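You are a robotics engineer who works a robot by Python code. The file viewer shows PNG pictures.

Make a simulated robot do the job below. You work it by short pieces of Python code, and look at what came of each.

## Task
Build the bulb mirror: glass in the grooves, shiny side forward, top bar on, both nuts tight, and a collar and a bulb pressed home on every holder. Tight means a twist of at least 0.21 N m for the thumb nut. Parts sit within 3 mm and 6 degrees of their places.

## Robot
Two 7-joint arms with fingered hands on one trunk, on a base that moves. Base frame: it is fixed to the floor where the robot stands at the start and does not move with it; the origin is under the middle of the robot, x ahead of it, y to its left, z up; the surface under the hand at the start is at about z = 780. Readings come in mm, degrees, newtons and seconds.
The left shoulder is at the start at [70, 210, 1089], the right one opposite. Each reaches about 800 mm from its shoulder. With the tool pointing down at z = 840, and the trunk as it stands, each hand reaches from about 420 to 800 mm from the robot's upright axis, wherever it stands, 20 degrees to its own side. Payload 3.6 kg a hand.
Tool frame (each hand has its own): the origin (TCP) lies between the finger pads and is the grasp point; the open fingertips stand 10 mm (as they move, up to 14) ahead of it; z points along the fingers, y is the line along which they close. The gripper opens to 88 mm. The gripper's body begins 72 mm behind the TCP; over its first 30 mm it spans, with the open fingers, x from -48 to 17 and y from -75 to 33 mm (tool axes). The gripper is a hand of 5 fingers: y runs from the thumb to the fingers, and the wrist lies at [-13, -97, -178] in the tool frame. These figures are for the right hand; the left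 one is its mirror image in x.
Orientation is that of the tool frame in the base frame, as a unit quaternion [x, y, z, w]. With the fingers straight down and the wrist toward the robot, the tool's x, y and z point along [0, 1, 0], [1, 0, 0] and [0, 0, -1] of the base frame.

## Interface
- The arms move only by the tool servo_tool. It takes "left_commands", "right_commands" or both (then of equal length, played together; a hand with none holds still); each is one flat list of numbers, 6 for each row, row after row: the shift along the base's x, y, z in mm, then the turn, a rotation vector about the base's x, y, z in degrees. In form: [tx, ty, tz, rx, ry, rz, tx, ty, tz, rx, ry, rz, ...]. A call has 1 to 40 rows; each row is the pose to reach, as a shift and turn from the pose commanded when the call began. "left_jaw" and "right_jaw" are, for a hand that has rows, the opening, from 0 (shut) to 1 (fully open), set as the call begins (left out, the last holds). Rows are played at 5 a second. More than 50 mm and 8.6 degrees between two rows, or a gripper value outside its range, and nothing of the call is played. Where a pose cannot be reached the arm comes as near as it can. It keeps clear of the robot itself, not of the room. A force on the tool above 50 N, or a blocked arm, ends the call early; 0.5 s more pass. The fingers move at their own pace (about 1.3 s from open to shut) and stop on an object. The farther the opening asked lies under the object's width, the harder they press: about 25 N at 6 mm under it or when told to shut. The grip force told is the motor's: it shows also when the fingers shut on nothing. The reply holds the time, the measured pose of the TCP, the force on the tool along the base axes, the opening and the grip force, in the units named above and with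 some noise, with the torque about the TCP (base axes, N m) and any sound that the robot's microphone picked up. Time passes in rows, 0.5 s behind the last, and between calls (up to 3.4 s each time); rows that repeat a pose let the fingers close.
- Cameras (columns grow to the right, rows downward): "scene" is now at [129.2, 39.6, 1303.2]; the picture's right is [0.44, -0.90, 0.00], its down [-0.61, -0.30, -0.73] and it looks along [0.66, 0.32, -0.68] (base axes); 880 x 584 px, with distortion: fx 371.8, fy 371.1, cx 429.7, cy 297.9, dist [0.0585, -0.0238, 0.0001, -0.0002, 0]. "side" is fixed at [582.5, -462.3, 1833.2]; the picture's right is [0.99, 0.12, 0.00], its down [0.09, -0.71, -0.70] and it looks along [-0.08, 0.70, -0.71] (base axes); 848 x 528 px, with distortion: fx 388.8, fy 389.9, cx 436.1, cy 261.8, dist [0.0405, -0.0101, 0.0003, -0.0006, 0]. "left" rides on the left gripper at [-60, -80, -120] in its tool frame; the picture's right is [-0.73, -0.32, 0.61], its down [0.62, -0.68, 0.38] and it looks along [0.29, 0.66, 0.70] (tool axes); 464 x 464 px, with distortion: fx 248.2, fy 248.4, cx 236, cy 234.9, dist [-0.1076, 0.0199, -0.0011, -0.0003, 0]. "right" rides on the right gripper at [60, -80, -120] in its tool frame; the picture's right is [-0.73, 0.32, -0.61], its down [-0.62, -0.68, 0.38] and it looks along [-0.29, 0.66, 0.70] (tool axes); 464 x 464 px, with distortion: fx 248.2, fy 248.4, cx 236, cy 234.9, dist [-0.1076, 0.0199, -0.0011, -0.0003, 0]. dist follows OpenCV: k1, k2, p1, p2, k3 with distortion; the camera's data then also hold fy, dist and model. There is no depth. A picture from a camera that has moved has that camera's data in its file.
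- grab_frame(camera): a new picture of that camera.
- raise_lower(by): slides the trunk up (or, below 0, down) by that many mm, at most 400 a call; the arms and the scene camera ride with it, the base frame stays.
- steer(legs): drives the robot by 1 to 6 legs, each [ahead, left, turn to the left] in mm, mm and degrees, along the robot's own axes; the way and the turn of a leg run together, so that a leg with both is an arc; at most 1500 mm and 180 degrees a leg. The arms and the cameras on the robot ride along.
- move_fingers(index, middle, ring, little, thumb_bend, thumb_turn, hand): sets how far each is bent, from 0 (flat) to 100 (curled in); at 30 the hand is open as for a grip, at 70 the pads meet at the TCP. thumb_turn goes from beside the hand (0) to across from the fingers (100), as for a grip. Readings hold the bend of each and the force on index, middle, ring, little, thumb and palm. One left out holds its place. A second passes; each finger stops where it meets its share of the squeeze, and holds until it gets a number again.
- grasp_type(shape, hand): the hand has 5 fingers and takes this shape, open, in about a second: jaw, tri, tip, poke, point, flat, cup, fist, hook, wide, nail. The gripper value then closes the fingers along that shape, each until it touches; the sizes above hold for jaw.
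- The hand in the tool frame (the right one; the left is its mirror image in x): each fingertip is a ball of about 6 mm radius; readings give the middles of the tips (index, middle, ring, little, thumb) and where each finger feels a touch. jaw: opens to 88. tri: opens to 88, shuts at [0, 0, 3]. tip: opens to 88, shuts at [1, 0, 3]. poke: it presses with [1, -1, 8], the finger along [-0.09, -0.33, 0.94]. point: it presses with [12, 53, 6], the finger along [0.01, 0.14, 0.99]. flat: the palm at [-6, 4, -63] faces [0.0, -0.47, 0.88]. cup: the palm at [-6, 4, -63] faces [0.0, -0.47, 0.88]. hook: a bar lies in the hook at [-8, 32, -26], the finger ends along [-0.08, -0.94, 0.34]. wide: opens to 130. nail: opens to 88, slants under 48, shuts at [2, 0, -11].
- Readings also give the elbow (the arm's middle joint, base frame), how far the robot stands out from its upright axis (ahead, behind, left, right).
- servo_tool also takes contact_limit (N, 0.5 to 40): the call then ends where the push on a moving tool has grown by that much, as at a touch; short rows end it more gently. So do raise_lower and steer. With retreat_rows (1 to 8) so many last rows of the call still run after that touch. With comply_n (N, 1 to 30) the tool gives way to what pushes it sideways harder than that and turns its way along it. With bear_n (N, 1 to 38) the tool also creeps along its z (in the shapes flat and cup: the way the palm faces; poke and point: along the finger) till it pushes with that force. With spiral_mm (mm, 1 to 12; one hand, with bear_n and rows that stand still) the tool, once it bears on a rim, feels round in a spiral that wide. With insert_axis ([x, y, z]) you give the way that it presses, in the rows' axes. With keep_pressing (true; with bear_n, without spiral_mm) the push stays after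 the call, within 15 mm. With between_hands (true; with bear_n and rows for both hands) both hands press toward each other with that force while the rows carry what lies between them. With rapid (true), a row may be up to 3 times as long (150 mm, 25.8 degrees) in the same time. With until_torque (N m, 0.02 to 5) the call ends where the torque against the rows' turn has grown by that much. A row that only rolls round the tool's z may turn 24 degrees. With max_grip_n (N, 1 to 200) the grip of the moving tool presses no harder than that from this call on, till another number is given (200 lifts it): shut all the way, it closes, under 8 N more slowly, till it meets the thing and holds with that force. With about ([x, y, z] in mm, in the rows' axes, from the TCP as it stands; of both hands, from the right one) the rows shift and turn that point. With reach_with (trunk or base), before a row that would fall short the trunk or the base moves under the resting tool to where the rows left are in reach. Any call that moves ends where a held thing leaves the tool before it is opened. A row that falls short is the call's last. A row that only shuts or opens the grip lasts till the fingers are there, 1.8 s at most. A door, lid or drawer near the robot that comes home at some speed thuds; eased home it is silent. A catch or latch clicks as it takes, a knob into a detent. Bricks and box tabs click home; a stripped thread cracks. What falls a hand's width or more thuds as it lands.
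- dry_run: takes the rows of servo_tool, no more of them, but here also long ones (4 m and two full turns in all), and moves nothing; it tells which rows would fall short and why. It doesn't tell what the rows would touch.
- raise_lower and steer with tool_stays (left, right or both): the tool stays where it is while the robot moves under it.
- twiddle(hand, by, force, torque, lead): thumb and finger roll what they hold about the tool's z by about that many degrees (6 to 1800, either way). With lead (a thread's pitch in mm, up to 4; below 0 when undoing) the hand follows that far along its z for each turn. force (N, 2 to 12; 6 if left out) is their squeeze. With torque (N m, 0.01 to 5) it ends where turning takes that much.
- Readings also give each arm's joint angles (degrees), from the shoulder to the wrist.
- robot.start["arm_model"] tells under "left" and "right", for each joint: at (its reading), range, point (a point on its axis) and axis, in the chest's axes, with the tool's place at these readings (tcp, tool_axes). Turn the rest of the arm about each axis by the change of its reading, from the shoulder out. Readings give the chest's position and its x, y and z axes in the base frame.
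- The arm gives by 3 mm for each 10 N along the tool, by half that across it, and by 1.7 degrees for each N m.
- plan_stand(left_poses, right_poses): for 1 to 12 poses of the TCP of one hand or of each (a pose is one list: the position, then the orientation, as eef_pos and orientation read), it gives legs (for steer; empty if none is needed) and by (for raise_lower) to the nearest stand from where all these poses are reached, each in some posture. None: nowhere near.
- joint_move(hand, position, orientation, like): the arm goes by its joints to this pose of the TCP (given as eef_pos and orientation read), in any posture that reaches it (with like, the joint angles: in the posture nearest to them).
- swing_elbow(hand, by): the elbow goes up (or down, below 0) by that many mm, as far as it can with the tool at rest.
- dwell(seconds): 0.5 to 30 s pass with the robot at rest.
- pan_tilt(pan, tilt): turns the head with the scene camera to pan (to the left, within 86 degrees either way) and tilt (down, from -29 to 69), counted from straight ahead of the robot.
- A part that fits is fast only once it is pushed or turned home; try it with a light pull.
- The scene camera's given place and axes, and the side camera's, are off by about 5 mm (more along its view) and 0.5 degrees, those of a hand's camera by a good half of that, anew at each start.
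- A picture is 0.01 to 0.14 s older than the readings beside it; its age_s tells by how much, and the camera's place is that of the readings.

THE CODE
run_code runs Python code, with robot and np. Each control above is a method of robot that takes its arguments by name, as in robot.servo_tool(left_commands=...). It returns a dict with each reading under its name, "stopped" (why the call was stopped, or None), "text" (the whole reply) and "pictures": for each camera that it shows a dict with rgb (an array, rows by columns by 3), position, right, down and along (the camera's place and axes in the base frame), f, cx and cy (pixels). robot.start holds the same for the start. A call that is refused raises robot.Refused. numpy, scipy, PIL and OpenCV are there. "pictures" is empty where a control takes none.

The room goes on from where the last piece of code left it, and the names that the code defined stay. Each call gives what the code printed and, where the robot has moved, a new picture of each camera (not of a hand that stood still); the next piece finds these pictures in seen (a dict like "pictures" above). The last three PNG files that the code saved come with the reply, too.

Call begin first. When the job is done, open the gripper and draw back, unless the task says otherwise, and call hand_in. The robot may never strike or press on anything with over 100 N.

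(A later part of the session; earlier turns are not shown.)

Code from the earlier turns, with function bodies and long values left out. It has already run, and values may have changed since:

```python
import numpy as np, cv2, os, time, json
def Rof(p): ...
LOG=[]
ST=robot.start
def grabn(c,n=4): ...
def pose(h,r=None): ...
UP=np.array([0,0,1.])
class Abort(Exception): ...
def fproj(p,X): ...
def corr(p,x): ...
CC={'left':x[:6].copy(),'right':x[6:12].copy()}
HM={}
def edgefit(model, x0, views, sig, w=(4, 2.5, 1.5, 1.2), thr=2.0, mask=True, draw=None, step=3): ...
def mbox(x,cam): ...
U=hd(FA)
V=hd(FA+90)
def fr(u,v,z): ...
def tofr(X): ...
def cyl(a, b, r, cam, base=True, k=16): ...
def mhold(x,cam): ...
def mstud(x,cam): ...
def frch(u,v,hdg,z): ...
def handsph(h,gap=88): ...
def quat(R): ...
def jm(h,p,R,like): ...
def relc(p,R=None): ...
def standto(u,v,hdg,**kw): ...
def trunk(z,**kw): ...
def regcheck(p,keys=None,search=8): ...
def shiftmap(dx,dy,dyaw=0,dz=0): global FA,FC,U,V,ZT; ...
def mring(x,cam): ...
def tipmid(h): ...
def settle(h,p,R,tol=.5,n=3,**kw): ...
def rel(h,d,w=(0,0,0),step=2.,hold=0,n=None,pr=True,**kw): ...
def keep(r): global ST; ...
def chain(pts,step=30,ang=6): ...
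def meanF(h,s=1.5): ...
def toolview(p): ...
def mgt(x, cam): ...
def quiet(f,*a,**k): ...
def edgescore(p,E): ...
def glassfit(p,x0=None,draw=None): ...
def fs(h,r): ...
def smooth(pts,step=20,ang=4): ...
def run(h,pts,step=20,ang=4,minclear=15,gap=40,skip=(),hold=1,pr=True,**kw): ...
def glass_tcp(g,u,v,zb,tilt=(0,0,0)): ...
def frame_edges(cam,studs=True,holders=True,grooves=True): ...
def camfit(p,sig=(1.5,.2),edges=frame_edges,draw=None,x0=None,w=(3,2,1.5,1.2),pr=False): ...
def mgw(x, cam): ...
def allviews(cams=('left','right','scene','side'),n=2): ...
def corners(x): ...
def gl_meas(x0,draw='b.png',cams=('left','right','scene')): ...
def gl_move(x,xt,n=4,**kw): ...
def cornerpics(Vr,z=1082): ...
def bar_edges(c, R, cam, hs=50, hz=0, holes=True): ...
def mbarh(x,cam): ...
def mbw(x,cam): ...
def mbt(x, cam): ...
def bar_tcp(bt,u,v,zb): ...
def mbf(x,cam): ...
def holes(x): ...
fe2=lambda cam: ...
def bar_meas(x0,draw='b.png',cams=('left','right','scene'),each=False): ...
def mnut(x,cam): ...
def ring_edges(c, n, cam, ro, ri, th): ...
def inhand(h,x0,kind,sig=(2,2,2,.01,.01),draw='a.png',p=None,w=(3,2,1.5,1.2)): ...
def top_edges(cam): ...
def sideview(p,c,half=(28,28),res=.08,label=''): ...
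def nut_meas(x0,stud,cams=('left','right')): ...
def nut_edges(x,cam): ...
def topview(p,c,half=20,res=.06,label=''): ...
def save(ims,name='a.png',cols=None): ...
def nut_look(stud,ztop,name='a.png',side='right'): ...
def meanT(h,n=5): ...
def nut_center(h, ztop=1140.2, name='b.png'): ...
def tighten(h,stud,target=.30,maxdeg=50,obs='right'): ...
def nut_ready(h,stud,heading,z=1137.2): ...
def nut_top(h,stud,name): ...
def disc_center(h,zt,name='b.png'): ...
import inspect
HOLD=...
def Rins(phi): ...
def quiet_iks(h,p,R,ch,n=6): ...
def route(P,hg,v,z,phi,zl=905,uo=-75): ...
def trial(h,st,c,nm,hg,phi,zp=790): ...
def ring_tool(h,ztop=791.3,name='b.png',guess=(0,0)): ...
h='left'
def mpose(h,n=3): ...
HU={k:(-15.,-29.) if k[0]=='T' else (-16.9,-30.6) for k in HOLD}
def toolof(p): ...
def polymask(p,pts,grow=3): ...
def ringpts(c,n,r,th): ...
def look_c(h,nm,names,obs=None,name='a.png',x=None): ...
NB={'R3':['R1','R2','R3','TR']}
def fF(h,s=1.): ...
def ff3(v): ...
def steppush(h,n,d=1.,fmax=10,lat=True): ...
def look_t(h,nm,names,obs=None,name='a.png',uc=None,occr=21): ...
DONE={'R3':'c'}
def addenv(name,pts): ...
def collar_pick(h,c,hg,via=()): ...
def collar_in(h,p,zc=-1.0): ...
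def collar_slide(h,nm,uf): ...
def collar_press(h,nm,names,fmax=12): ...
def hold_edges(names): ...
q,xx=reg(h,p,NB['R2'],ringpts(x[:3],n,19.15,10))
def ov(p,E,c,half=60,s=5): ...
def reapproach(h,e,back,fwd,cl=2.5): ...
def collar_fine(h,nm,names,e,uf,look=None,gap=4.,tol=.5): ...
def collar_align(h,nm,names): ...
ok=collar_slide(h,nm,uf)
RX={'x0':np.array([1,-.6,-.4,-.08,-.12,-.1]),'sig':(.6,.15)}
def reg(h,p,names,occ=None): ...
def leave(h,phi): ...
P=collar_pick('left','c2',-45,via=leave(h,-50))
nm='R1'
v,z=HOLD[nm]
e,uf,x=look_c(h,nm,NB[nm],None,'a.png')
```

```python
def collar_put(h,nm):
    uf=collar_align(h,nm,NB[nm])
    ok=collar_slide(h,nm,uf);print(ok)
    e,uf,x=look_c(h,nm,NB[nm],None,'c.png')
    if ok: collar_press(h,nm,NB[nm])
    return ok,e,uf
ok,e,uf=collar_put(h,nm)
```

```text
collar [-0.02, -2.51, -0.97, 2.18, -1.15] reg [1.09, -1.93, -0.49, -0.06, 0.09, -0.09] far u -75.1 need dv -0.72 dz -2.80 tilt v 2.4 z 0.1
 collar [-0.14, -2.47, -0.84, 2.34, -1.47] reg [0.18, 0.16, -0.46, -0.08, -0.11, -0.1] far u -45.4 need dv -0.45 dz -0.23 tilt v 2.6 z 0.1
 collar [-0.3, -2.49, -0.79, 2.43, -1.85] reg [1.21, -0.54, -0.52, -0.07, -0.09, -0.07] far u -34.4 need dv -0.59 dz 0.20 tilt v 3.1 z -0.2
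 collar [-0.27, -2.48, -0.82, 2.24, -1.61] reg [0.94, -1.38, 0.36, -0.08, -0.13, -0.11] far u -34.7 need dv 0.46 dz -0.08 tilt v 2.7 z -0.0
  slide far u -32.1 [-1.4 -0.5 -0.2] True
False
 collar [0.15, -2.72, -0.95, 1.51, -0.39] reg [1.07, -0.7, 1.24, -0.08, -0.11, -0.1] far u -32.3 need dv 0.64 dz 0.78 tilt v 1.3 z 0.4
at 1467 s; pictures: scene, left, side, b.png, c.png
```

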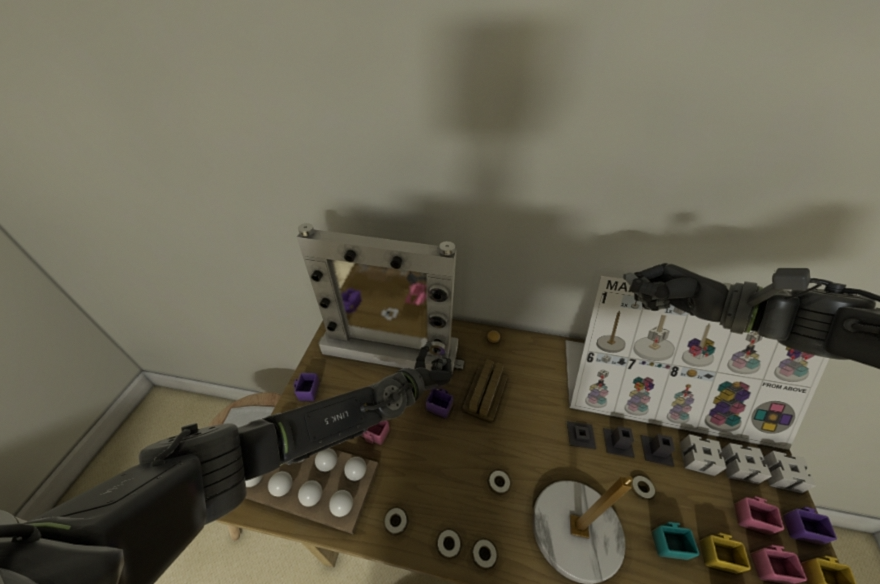

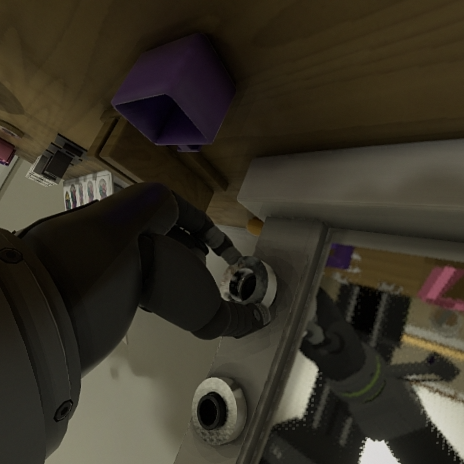

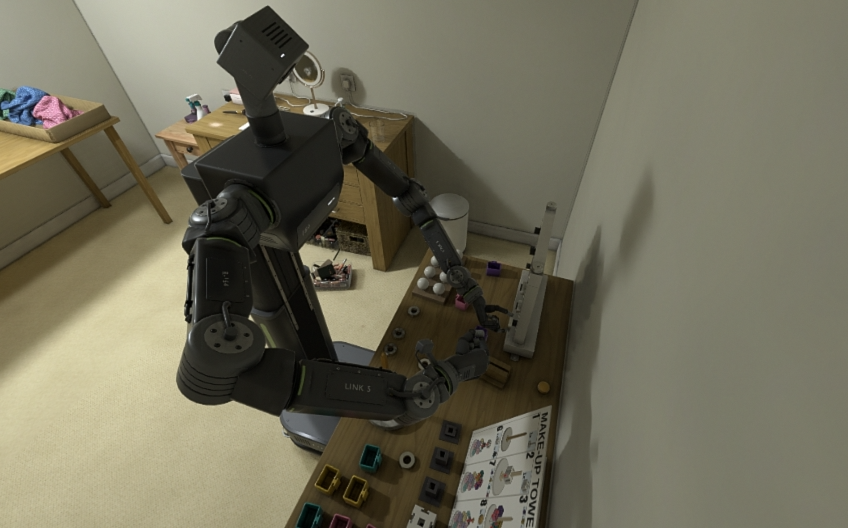

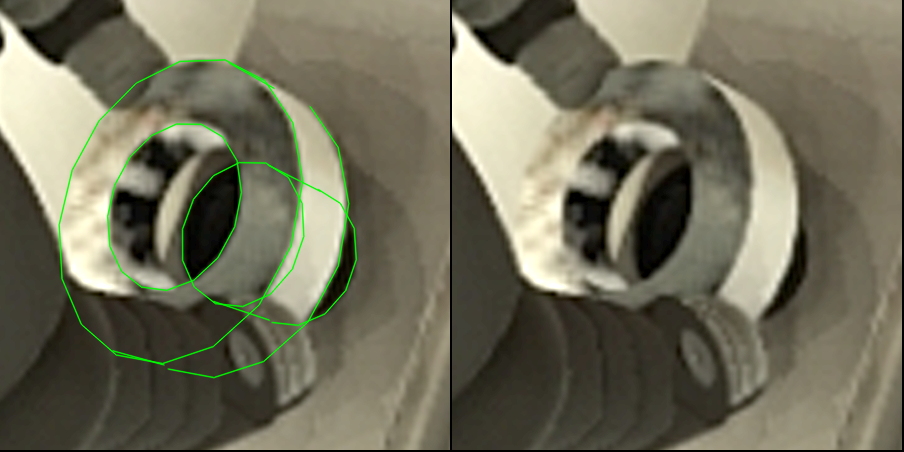

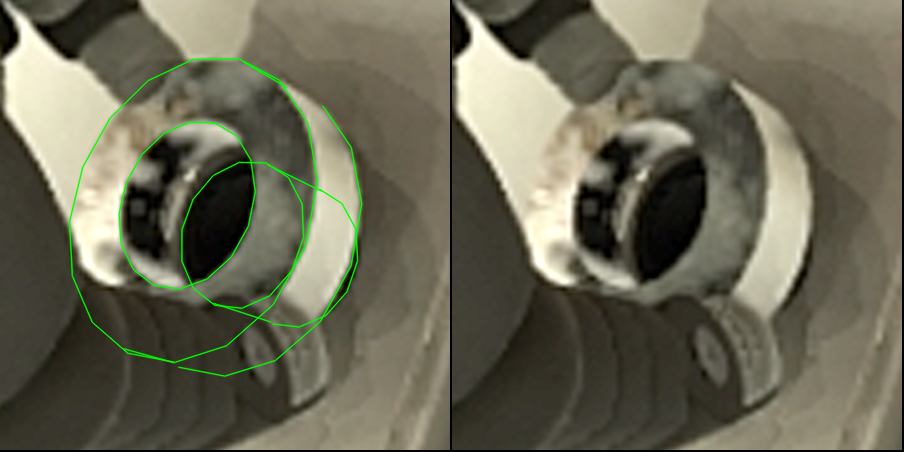

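```python
def touchcal(h,nm,uf):
    p=grabn(h,3);x=collar_in(h,p);q,xx=reg(h,p,NB[nm],ringpts(x[:3],np.array([0,0,-1.]),19.15,10))
    ray=fr(HU[nm][1],*HOLD[nm])-q['position'];ray=ray/(ray@U);xx=xx.copy();xx[:3]+=ray*(HU[nm][1]-.2-uf);RX['x0']=xx;RX['sig']=(.3,.15);print('x0',xx.round(2))
RX0=dict(RX)
touchcal(h,nm,uf)
e,uf,x=look_c(h,nm,NB[nm],None,'c.png')
uf=collar_fine(h,nm,NB[nm],e,uf)
ok=collar_slide(h,nm,uf);print(ok)
e,uf,x=look_c(h,nm,NB[nm],None,'c.png')
if ok: collar_press(h,nm,NB[nm])
```

```text
x0 [ 2.3 -2.1  1.2 -0.1 -0.1 -0.1]
 collar [0.15, -2.72, -0.96, 1.59, -0.25] reg [2.26, -2.11, 1.22, -0.37, -0.14, -0.12] far u -30.9 need dv 1.86 dz 0.10 tilt v 1.3 z 0.7
 collar [0.01, -2.91, -0.53, 1.24, -2.03] reg [2.25, -2.1, 1.19, -0.07, -0.12, -0.12] far u -32.5 need dv -0.19 dz -1.45 tilt v 2.1 z -1.1
 collar [-0.04, -2.77, -0.84, 1.53, -1.3] reg [2.24, -2.09, 1.23, -0.1, -0.15, -0.11] far u -35.7 need dv 0.37 dz 0.76 tilt v 2.0 z -0.2
 collar [-0.1, -2.8, -0.78, 1.7, -1.91] reg [2.29, -1.23, 1.15, -0.06, -0.1, -0.1] far u -34.5 need dv -0.75 dz -0.33 tilt v 2.4 z -0.7
 collar [-0.16, -2.77, -0.84, 1.88, -1.73] reg [2.31, -2.09, 1.17, -0.07, 0.08, 0.14] far u -35.7 need dv -0.28 dz 0.86 tilt v 2.7 z -0.6
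  slide far u -16.5 [-1.3 -0.5  0.3] True
True
 collar [0.32, -2.86, -1.43, 2.14, 1.2] reg [2.32, -2.06, 1.15, -0.07, -0.08, -0.01] far u -16.7 need dv 0.31 dz -0.37 tilt v 0.9 z 2.0
 reg [2.31, -2.04, 1.19, -0.08, 0.31, -0.06] tips u -41.4 need dv 2.64 dz 2.15
  press [ -37.  -122.6  876.7] [-3.5 -0.6  1.2] [2.4, 0.1, 0.1, 0.0, 1.8, 0.1]
 reg [2.24, -2.1, 1.18, 0.58, -0.12, -0.12] tips u -32.6 need dv -0.87 dz 0.38
at 1499 s; pictures: scene, left, side, c.png, b.png, a.png
```

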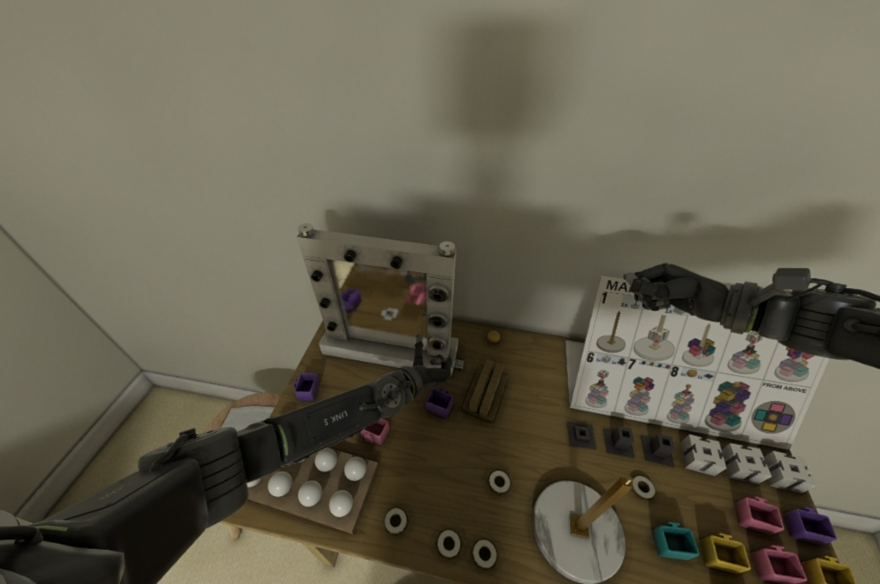

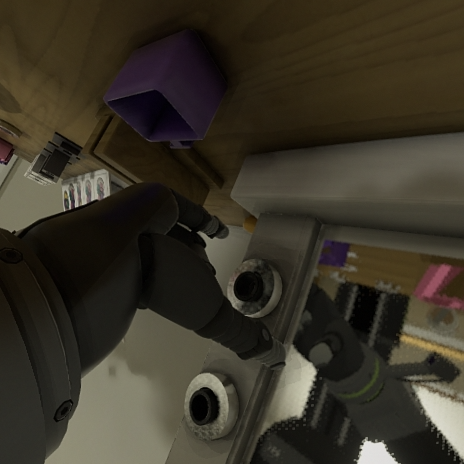

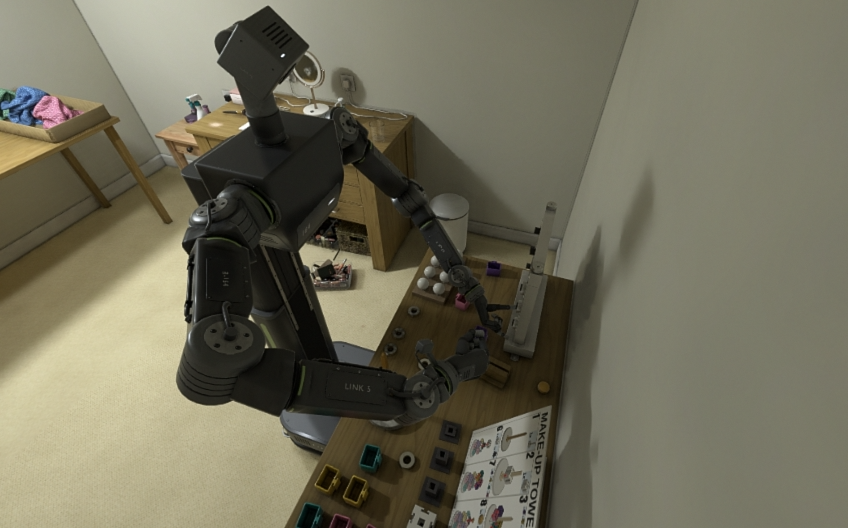

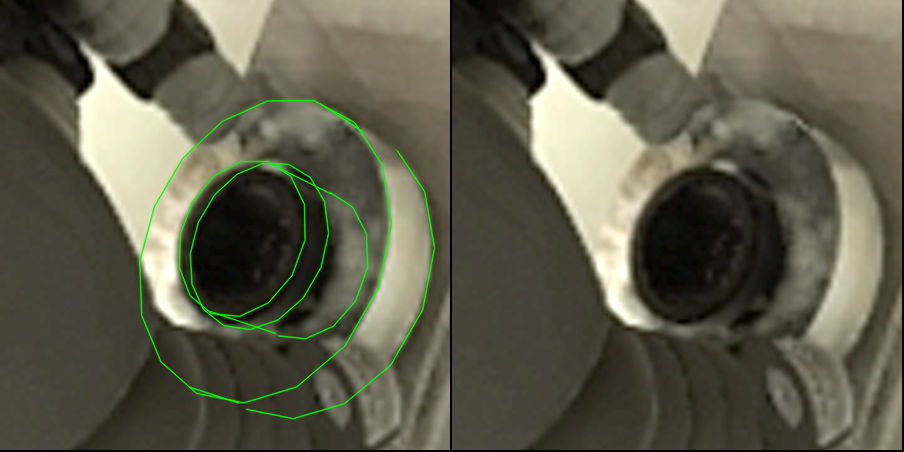

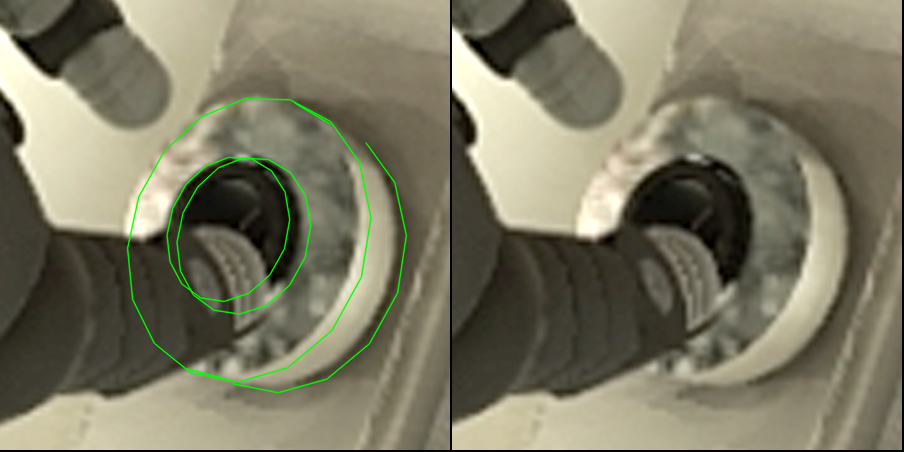

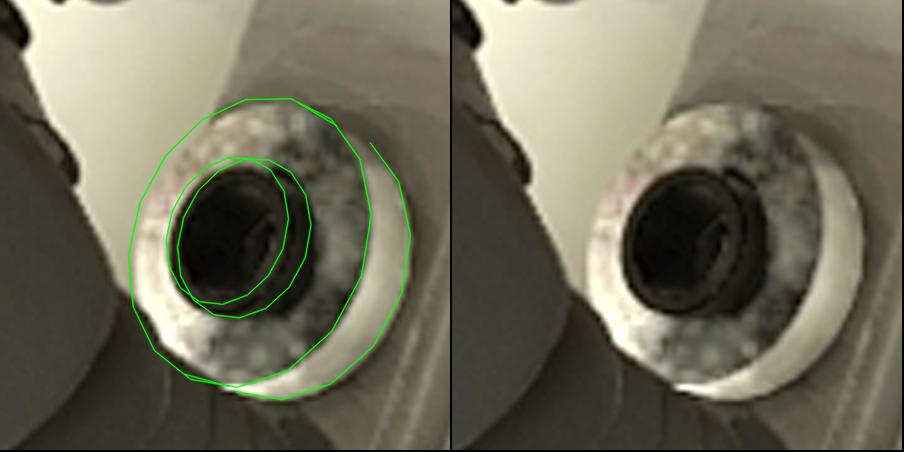

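```python
for l in LOG[-4:]: print(l['t'],tofr(l['left_eef_pos']).round(1),l['stopped'],l['left_contact_force'],l['left_finger forces'],l['left_shape'])
print([ (l['t'],l['stopped'][:60]) for l in LOG[-150:] if l.get('stopped') and 'as much as was asked' not in l['stopped']])
```

```text
1492.7 [ -44.5 -122.6  877.8] None [-0.6, -0.1, 1.3] [0.0, 0.1, 0.0, 0.1, 0.1, 0.0] fingers
1496.7 [ -37.  -122.6  876.7] stopped in row 18 (left hand): the force on the tool changed by as much as was asked; the commanded pose now lies on the row's line, as far along as the tool got [-3.6, 0.1, 1.2] [2.4, 0.1, 0.1, 0.0, 1.8, 0.1] fingers
1497.7 [ -39.7 -122.7  879.2] stopped in row 3 (left hand): the held thing left the tool; the commanded pose is now the measured one [-0.3, 0.2, 0.1] [0.0, 0.1, 0.0, 0.0, 0.0, 0.1] fingers
1498.6 [ -39.1 -123.   879. ] None [-0.2, 0.5, 0.3] [0.0, 0.0, 0.1, 0.0, 0.0, 0.0] tip
[(1349.7, 'stopped in row 12 (left hand): the held thing left the tool;'), (1497.7, 'stopped in row 3 (left hand): the held thing left the tool; ')]
at 1499 s; pictures: none, as the robot has not moved
```

```python
src=inspect.getsource(edgefit).replace("return np.concatenate(o+[(x-x0)/np.array(sig)*.3])","return np.concatenate(o+[np.tile((x-x0)/np.array(sig)*.3/10,100)])").replace("np.median(np.abs(s.fun))","np.median(np.abs(s.fun[:-100*len(x)]))")
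exec(src)
RX.update(RX0);RX['sig']=(1.5,.25)
rel(h,-U*45,step=5,hold=1,pr=False,left_jaw=.7);print(tofr(pose(h)[0]))
e,ut=look_t(h,'R1',NB['R1'],None,'a.png')
def collar_press(h,nm,names,fmax=8):
    J=lambda a:{h+'_jaw':a}
    rel(h,-U*1.5,n=1,hold=1,pr=False)
    rel(h,[0,0,0],n=1,hold=4,pr=False,**J(.56))
    rel(h,-U*17,step=4,hold=1,pr=False)
    DONE[nm]='c';addenv('hold',ringpts(fr(HU[nm][0]-10,*HOLD[nm]),-U,19,10))
    e,ut=look_t(h,nm,names,None,'b.png')
    if np.abs(e).max()>3.5 or ut>HU[nm][0]-20: raise Abort('press offset')
    rel(h,[0,0,0],n=1,hold=5,pr=False,**J(.22));keep(robot.move_fingers(little=100,hand=h))
    rel(h,U*(HU[nm][0]-21-ut)+V*e[0]+UP*(e[1]-.5),n=2,hold=1,contact_limit=2,pr=False)
    r=rel(h,U*16,step=.8,contact_limit=fmax,pr=False);print('  press',tofr(pose(h)[0]),ff3(r[h+'_contact_force']),r[h+'_finger forces'])
    for i in range(3):
        r=rel(h,-U*(tofr(pose(h)[0])[0]+70),step=3,hold=1,pr=False,**J(.27))
        if not r['stopped']: break
    keep(robot.grasp_type(shape='tip',hand=h))
    look_t(h,nm,names,None,'a.png')
def look_t(h,nm,names,obs=None,name='a.png'):
    p=grabn(h,4);t=np.array(ST[h+'_fingertips'])
    q,xx=reg(h,p,names,None);pt,Rt=toolof(q)
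    m=tofr(pt+Rt@((t[0]+t[4])/2));e=np.array(HOLD[nm])-m[1:]
    print(' reg',xx.round(2).tolist(),'tips u %.1f need dv %.2f dz %.2f'%(m[0],*e))
    E=hold_edges(names)(q['position']);save([ov(q,E,fr(-30,*HOLD[nm]),45,5),ov(q,[],fr(-30,*HOLD[nm]),45,5)],name);return e,m[0]
e,ut=look_t(h,'R1',NB['R1'],None,'b.png')
```

```text
[ -81.7 -122.4  878. ]
 reg [0.24, -0.4, 0.62, -0.15, -0.22, -0.14] tips u -78.2 need dv -1.94 dz 0.14
 reg [-0.01, -0.13, 0.54, -0.13, -0.23, -0.14] tips u -78.6 need dv -2.15 dz 0.26
at 1502 s; pictures: scene, left, side, a.png, b.png
```

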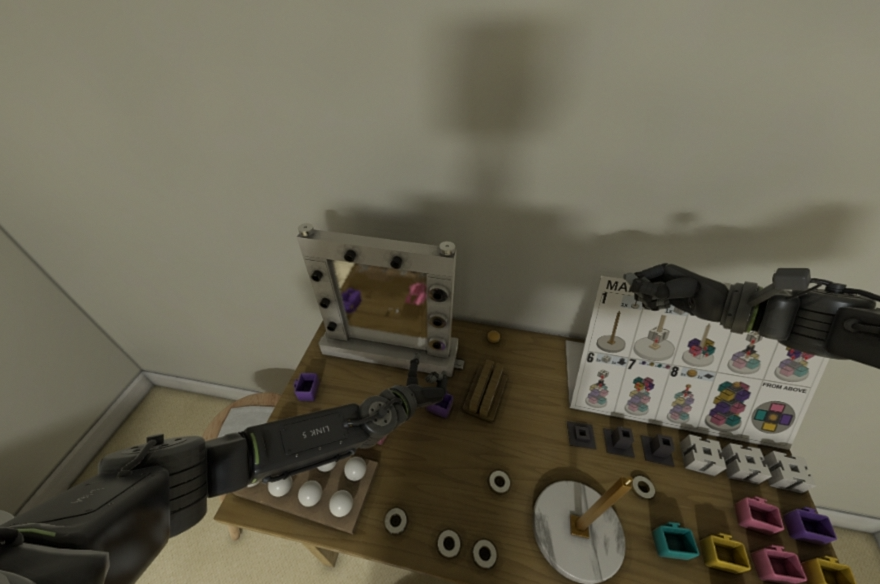

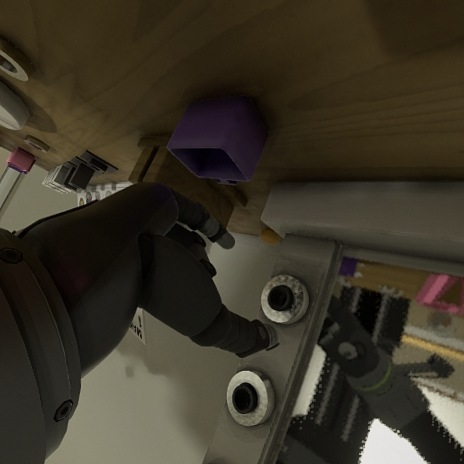

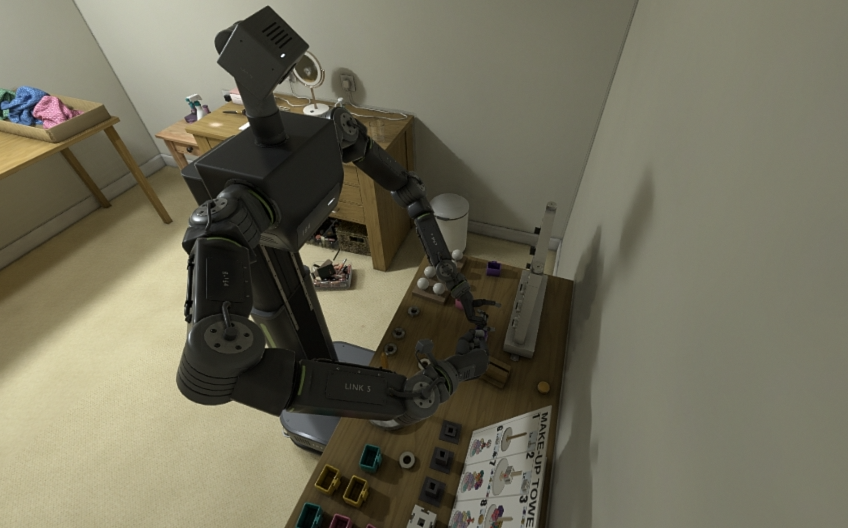

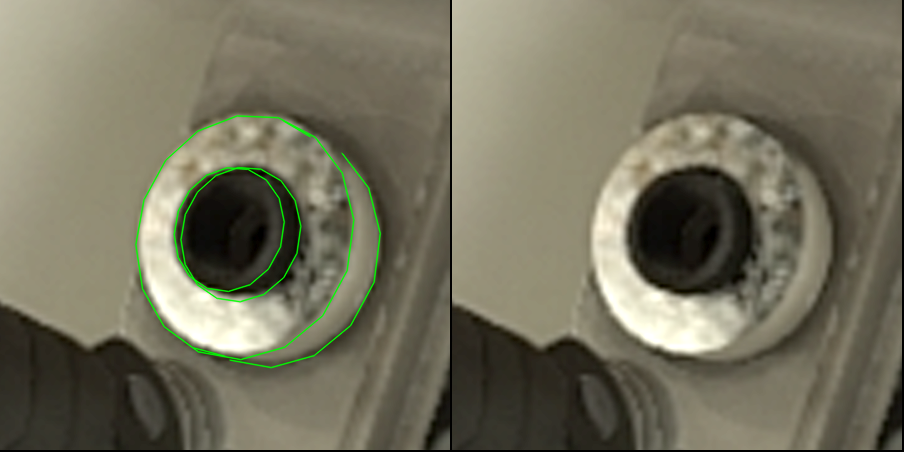

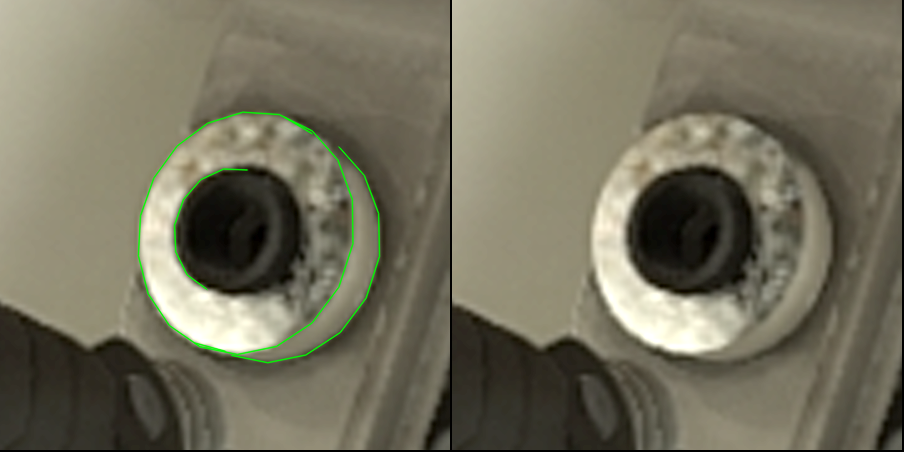

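```python
P=collar_pick('left','c1',-45,via=leave(h,-50))
nm='TL';v,z=HOLD[nm];NB[nm]=['TL','L3','L2','L1','TR']
run(h,route(P,-45,v,z,-50,uo=-85)[1:],step=25,ang=5,gap=34);fs(h,ST)
e,uf,x=look_c(h,nm,NB[nm],None,'a.png')
p=grabn(h,3);q,xx=reg(h,p,NB[nm],ringpts(x[:3],np.array([0,0,-1.]),19.15,10))
save([ov(q,hold_edges(NB[nm])(q['position']),fr(-25,80,1040),150,4)],'b.png')
```

```text
sim err 0 margin 17 [('boxes', 21), ('table', 23), ('tray', 29)] q [  4.  45. -61. 108.  11. -34.  23.] elb [ 265.  658. 1116.]
  err 1.9
t=1509 stop=None
 L p=[407.3 326.5 812.6] y=[0.551, -0.834, 0.001] z=[-0.003, -0.003, -1.0] F=[-0.1, -0.1, -0.2] T=[0.01, 0.01, -0.01] gap=52.6 gf=0.1 ff=[0.0, 0.0, 0.0, 0.0, 0.0, 0.0]
    q=[6, 46, -64, 108, 9, -34, 27] elb=[272, 661, 1121]
  ring in tool [ 1.7  0.6 21.8] r 19.0 10.6 q 0.76 m 0.78
  touch z 789.6 True
  ring in tool [-0.5 -0.1 -1.2] r 18.4 10.5 q 0.61 m 0.65
1519.2 tips [[-0.4, 21.0, 2.8], [7.4, -2.3, -48.5], [0.4, -23.6, 2.0]] ff [8.3, 0.0, 0.0, 0.0, 8.4, 0.0] gf 8.9 [56.0, 100.0, 100.0, 100.0, 55.0, 100.0] tip
  in hand [-1.  -1.4 -1.8  1.3 -0.3]
  sim err 0 margin 17 [('tray', 42), ('table', 47), ('bar', 61)] q [ 64.  72. -92. 109. -12.  -9. -35.] elb [ 360.  722. 1295.]
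  err 1.1
t=1528 stop=None
 L p=[ 706.6  428.  1103.4] y=[-0.154, -0.749, -0.644] z=[0.979, -0.205, 0.004] F=[-0.1, 0.1, 0.5] T=[0.04, -0.02, 0.01] gap=32.1 gf=9.4 ff=[8.5, 0.0, 0.0, 0.0, 8.6, 0.0]
    q=[64, 72, -92, 109, -15, -10, -32] elb=[357, 724, 1296]
1527.9 tips [[-0.4, 21.0, 2.8], [7.4, -2.3, -48.5], [0.5, -22.9, 1.5]] ff [8.5, 0.0, 0.0, 0.0, 8.6, 0.0] gf 9.4 [56.0, 100.0, 100.0, 100.0, 55.0, 100.0] tip
 collar [-0.25, -0.88, -1.15, 1.04, -0.46] reg [0.21, -0.6, -0.32, 0.04, -0.2, -0.17] far u -73.9 need dv -1.03 dz -0.15 tilt v 0.8 z 0.8
at 1528 s; pictures: scene, left, side, c.png, a.png, b.png
```

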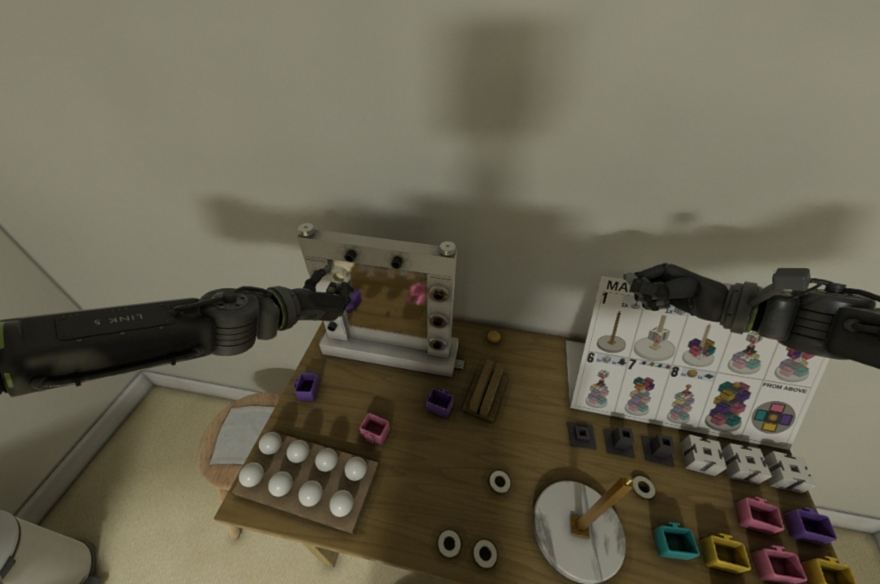

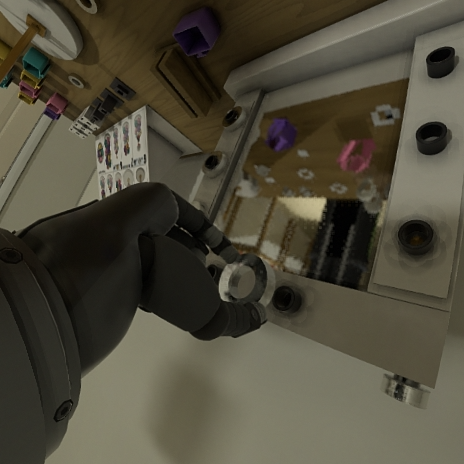

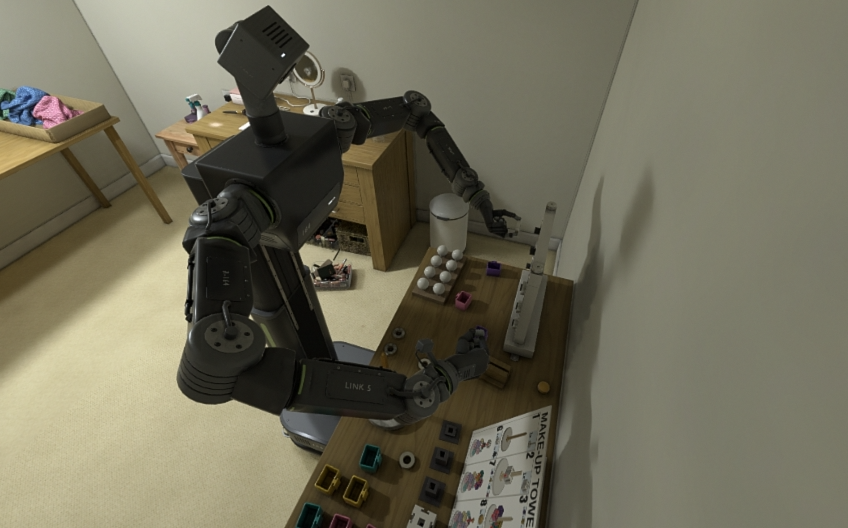

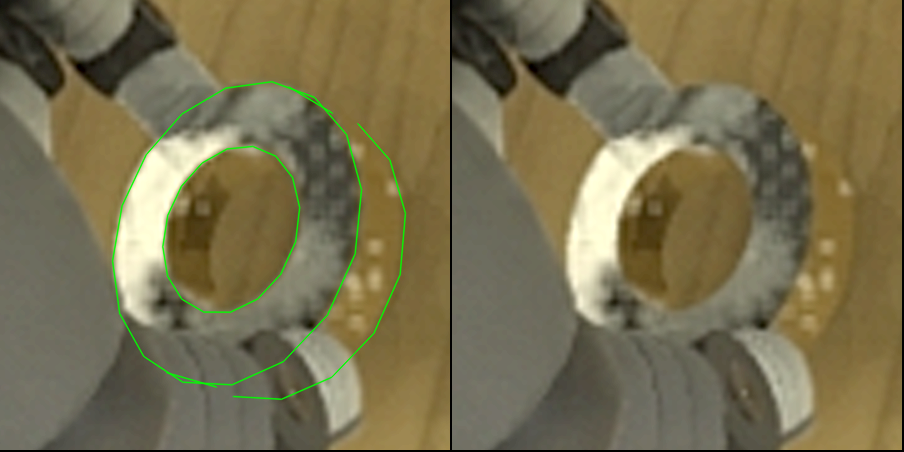

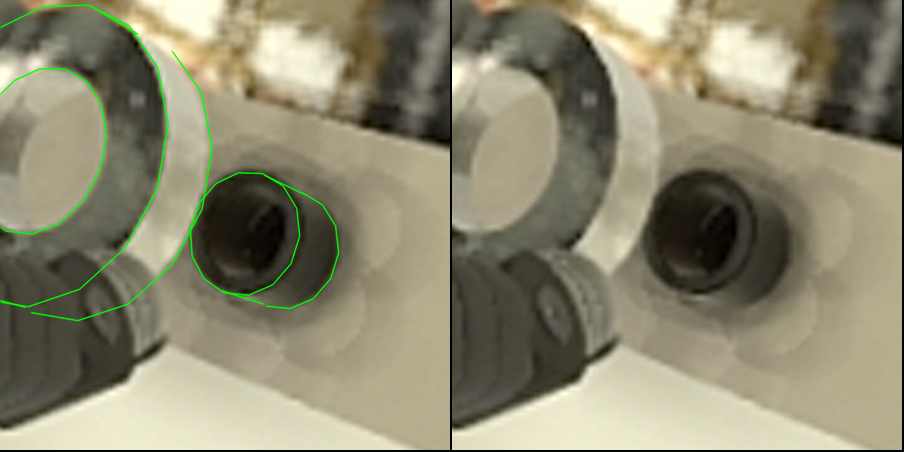

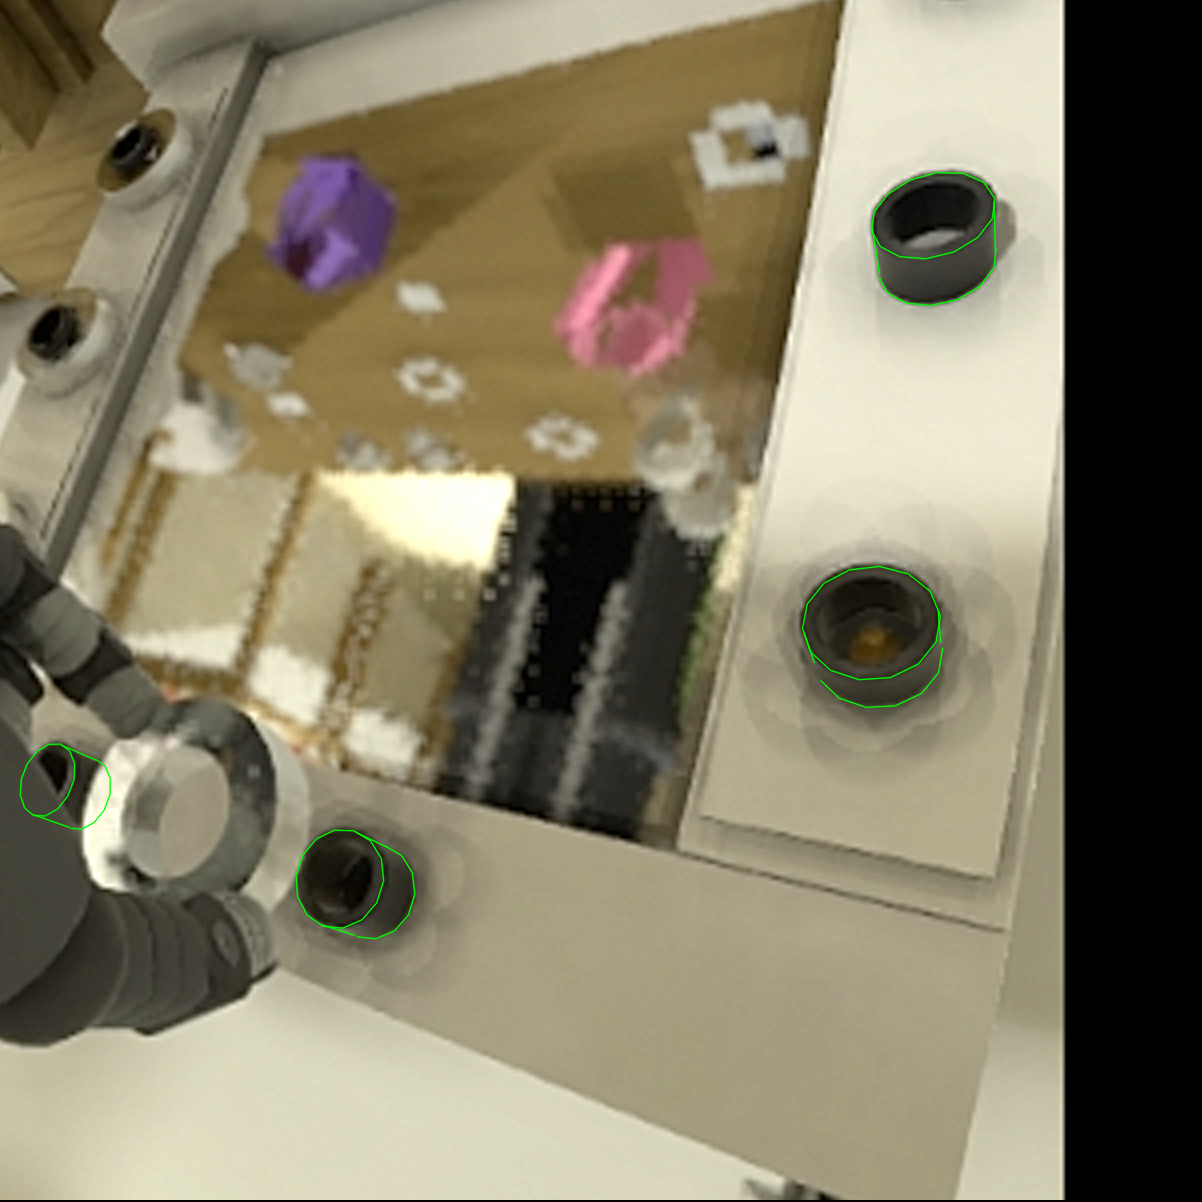

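```python
HOLD['TL']=(45.2,1104.0);HOLD['TR']=(-44.8,1104.0);NB[nm]=['TL','L3','L2','L1','R1','R2']
ok,e,uf=collar_put(h,nm)
```

```text
collar [-0.25, -0.88, -1.15, 1.07, -0.45] reg [0.48, -0.38, -0.37, -0.15, -0.12, -0.14] far u -73.7 need dv -1.34 dz -0.77 tilt v 0.9 z 0.8
 collar [-0.71, 0.08, -0.2, 2.62, -0.91] reg [1.08, 0.27, -0.28, -0.13, -0.21, -0.01] far u -43.6 need dv 0.94 dz -0.22 tilt v 2.3 z 1.5
 collar [-0.91, -0.63, -0.83, 2.79, -1.05] reg [0.96, -0.04, 0.01, -0.21, -0.02, -0.06] far u -34.2 need dv -0.95 dz -0.45 tilt v 2.6 z 1.3
 collar [-1.24, -0.84, -1.02, 2.69, -1.6] reg [1.47, -0.11, 0.31, -0.19, -0.1, -0.0] far u -33.9 need dv -0.78 dz 0.04 tilt v 2.9 z 1.0
 collar [-1.35, -0.63, -0.71, 2.61, -1.46] reg [0.35, -0.08, 0.46, -0.12, -0.0, -0.17] far u -31.8 need dv -0.27 dz 0.24 tilt v 2.7 z 0.8
  slide far u -27.9 [-0.9 -0.9 -0.9] True
  slide far u -27.3 [-2.6  1.4  0.8] True
False
 collar [-0.96, -0.57, -1.83, 2.41, -1.29] reg [0.09, -0.53, 0.65, -0.07, 0.07, -0.05] far u -28.9 need dv 0.80 dz 0.22 tilt v 2.5 z 0.9
at 1542 s; pictures: scene, left, side, b.png, c.png
```

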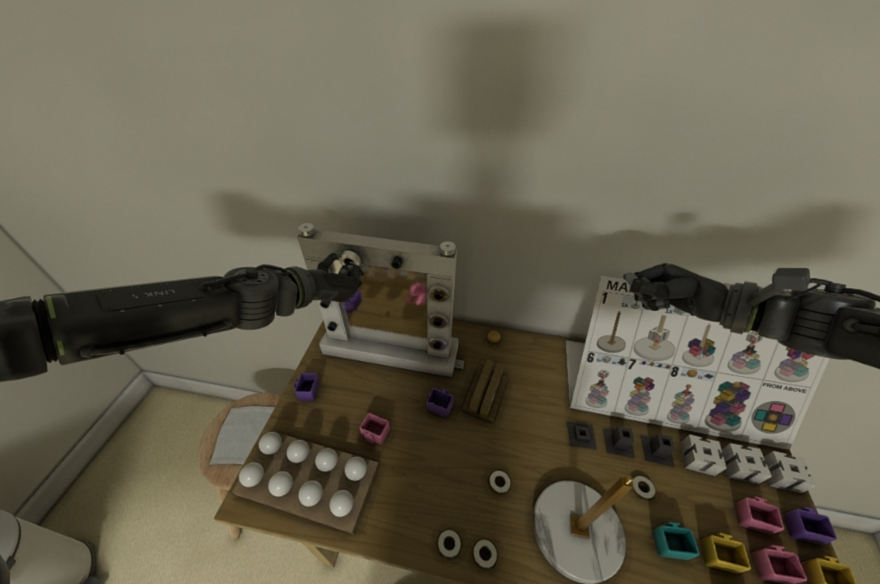

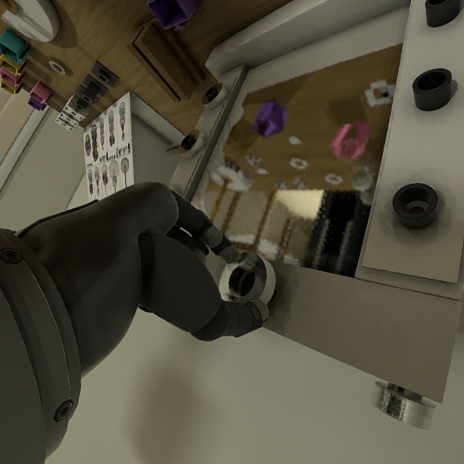

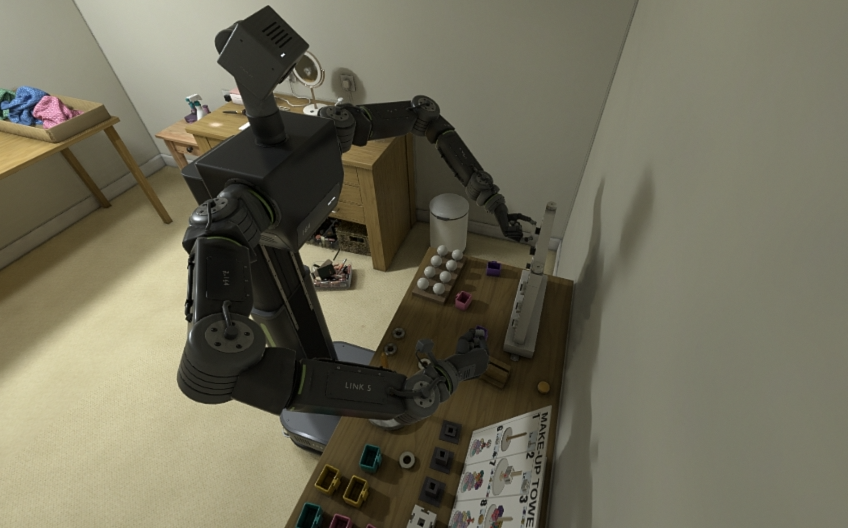

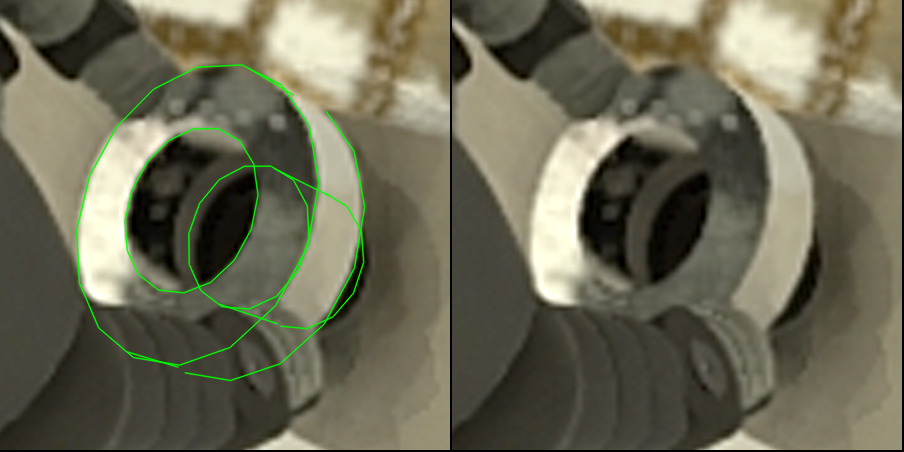

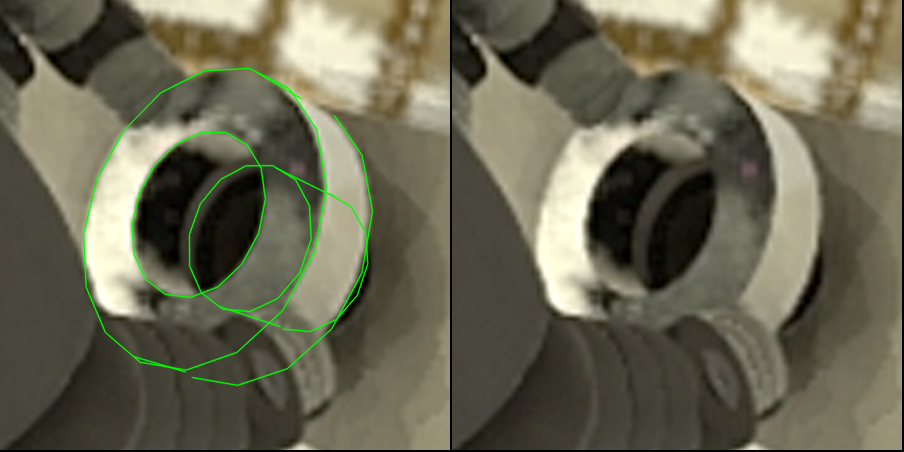

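```python
def collar_retry(h,nm,e,uf,n=4):
    for i in range(n):
        d=e/np.linalg.norm(e)*np.clip(np.linalg.norm(e)*1.1,.7,1.5)
        rel(h,V*d[0]+UP*d[1]-U*.3,n=2,hold=1,pr=False)
        ok=collar_slide(h,nm,uf);e,uf,x=look_c(h,nm,NB[nm],None,'c.png')
        if ok or np.abs(x[3:]).max()>7: break
    return ok,e,uf
ok,e,uf=collar_retry(h,nm,e,uf,2)
if ok: collar_press(h,nm,NB[nm])
```

```text
slide far u -15.4 [-1.8  0.5 -1.1] True
 collar [-0.68, -1.8, -1.67, 0.83, -1.08] reg [-0.67, -0.22, -0.53, -0.18, 0.07, -0.1] far u -15.2 need dv -1.14 dz -0.47 tilt v 1.1 z -0.0
 reg [-0.51, -0.3, -0.73, -0.06, -0.13, -0.14] tips u -40.0 need dv 1.91 dz -0.16
  press [ -35.8   45.1 1101.6] [-3.8  0.8  1.2] [2.9, 0.0, 0.1, 0.0, 1.2, 0.1]
 reg [1.71, -0.46, -1.66, -0.09, -0.2, -0.12] tips u -64.4 need dv -0.13 dz 0.86
at 1563 s; pictures: scene, left, side, c.png, b.png, a.png
```

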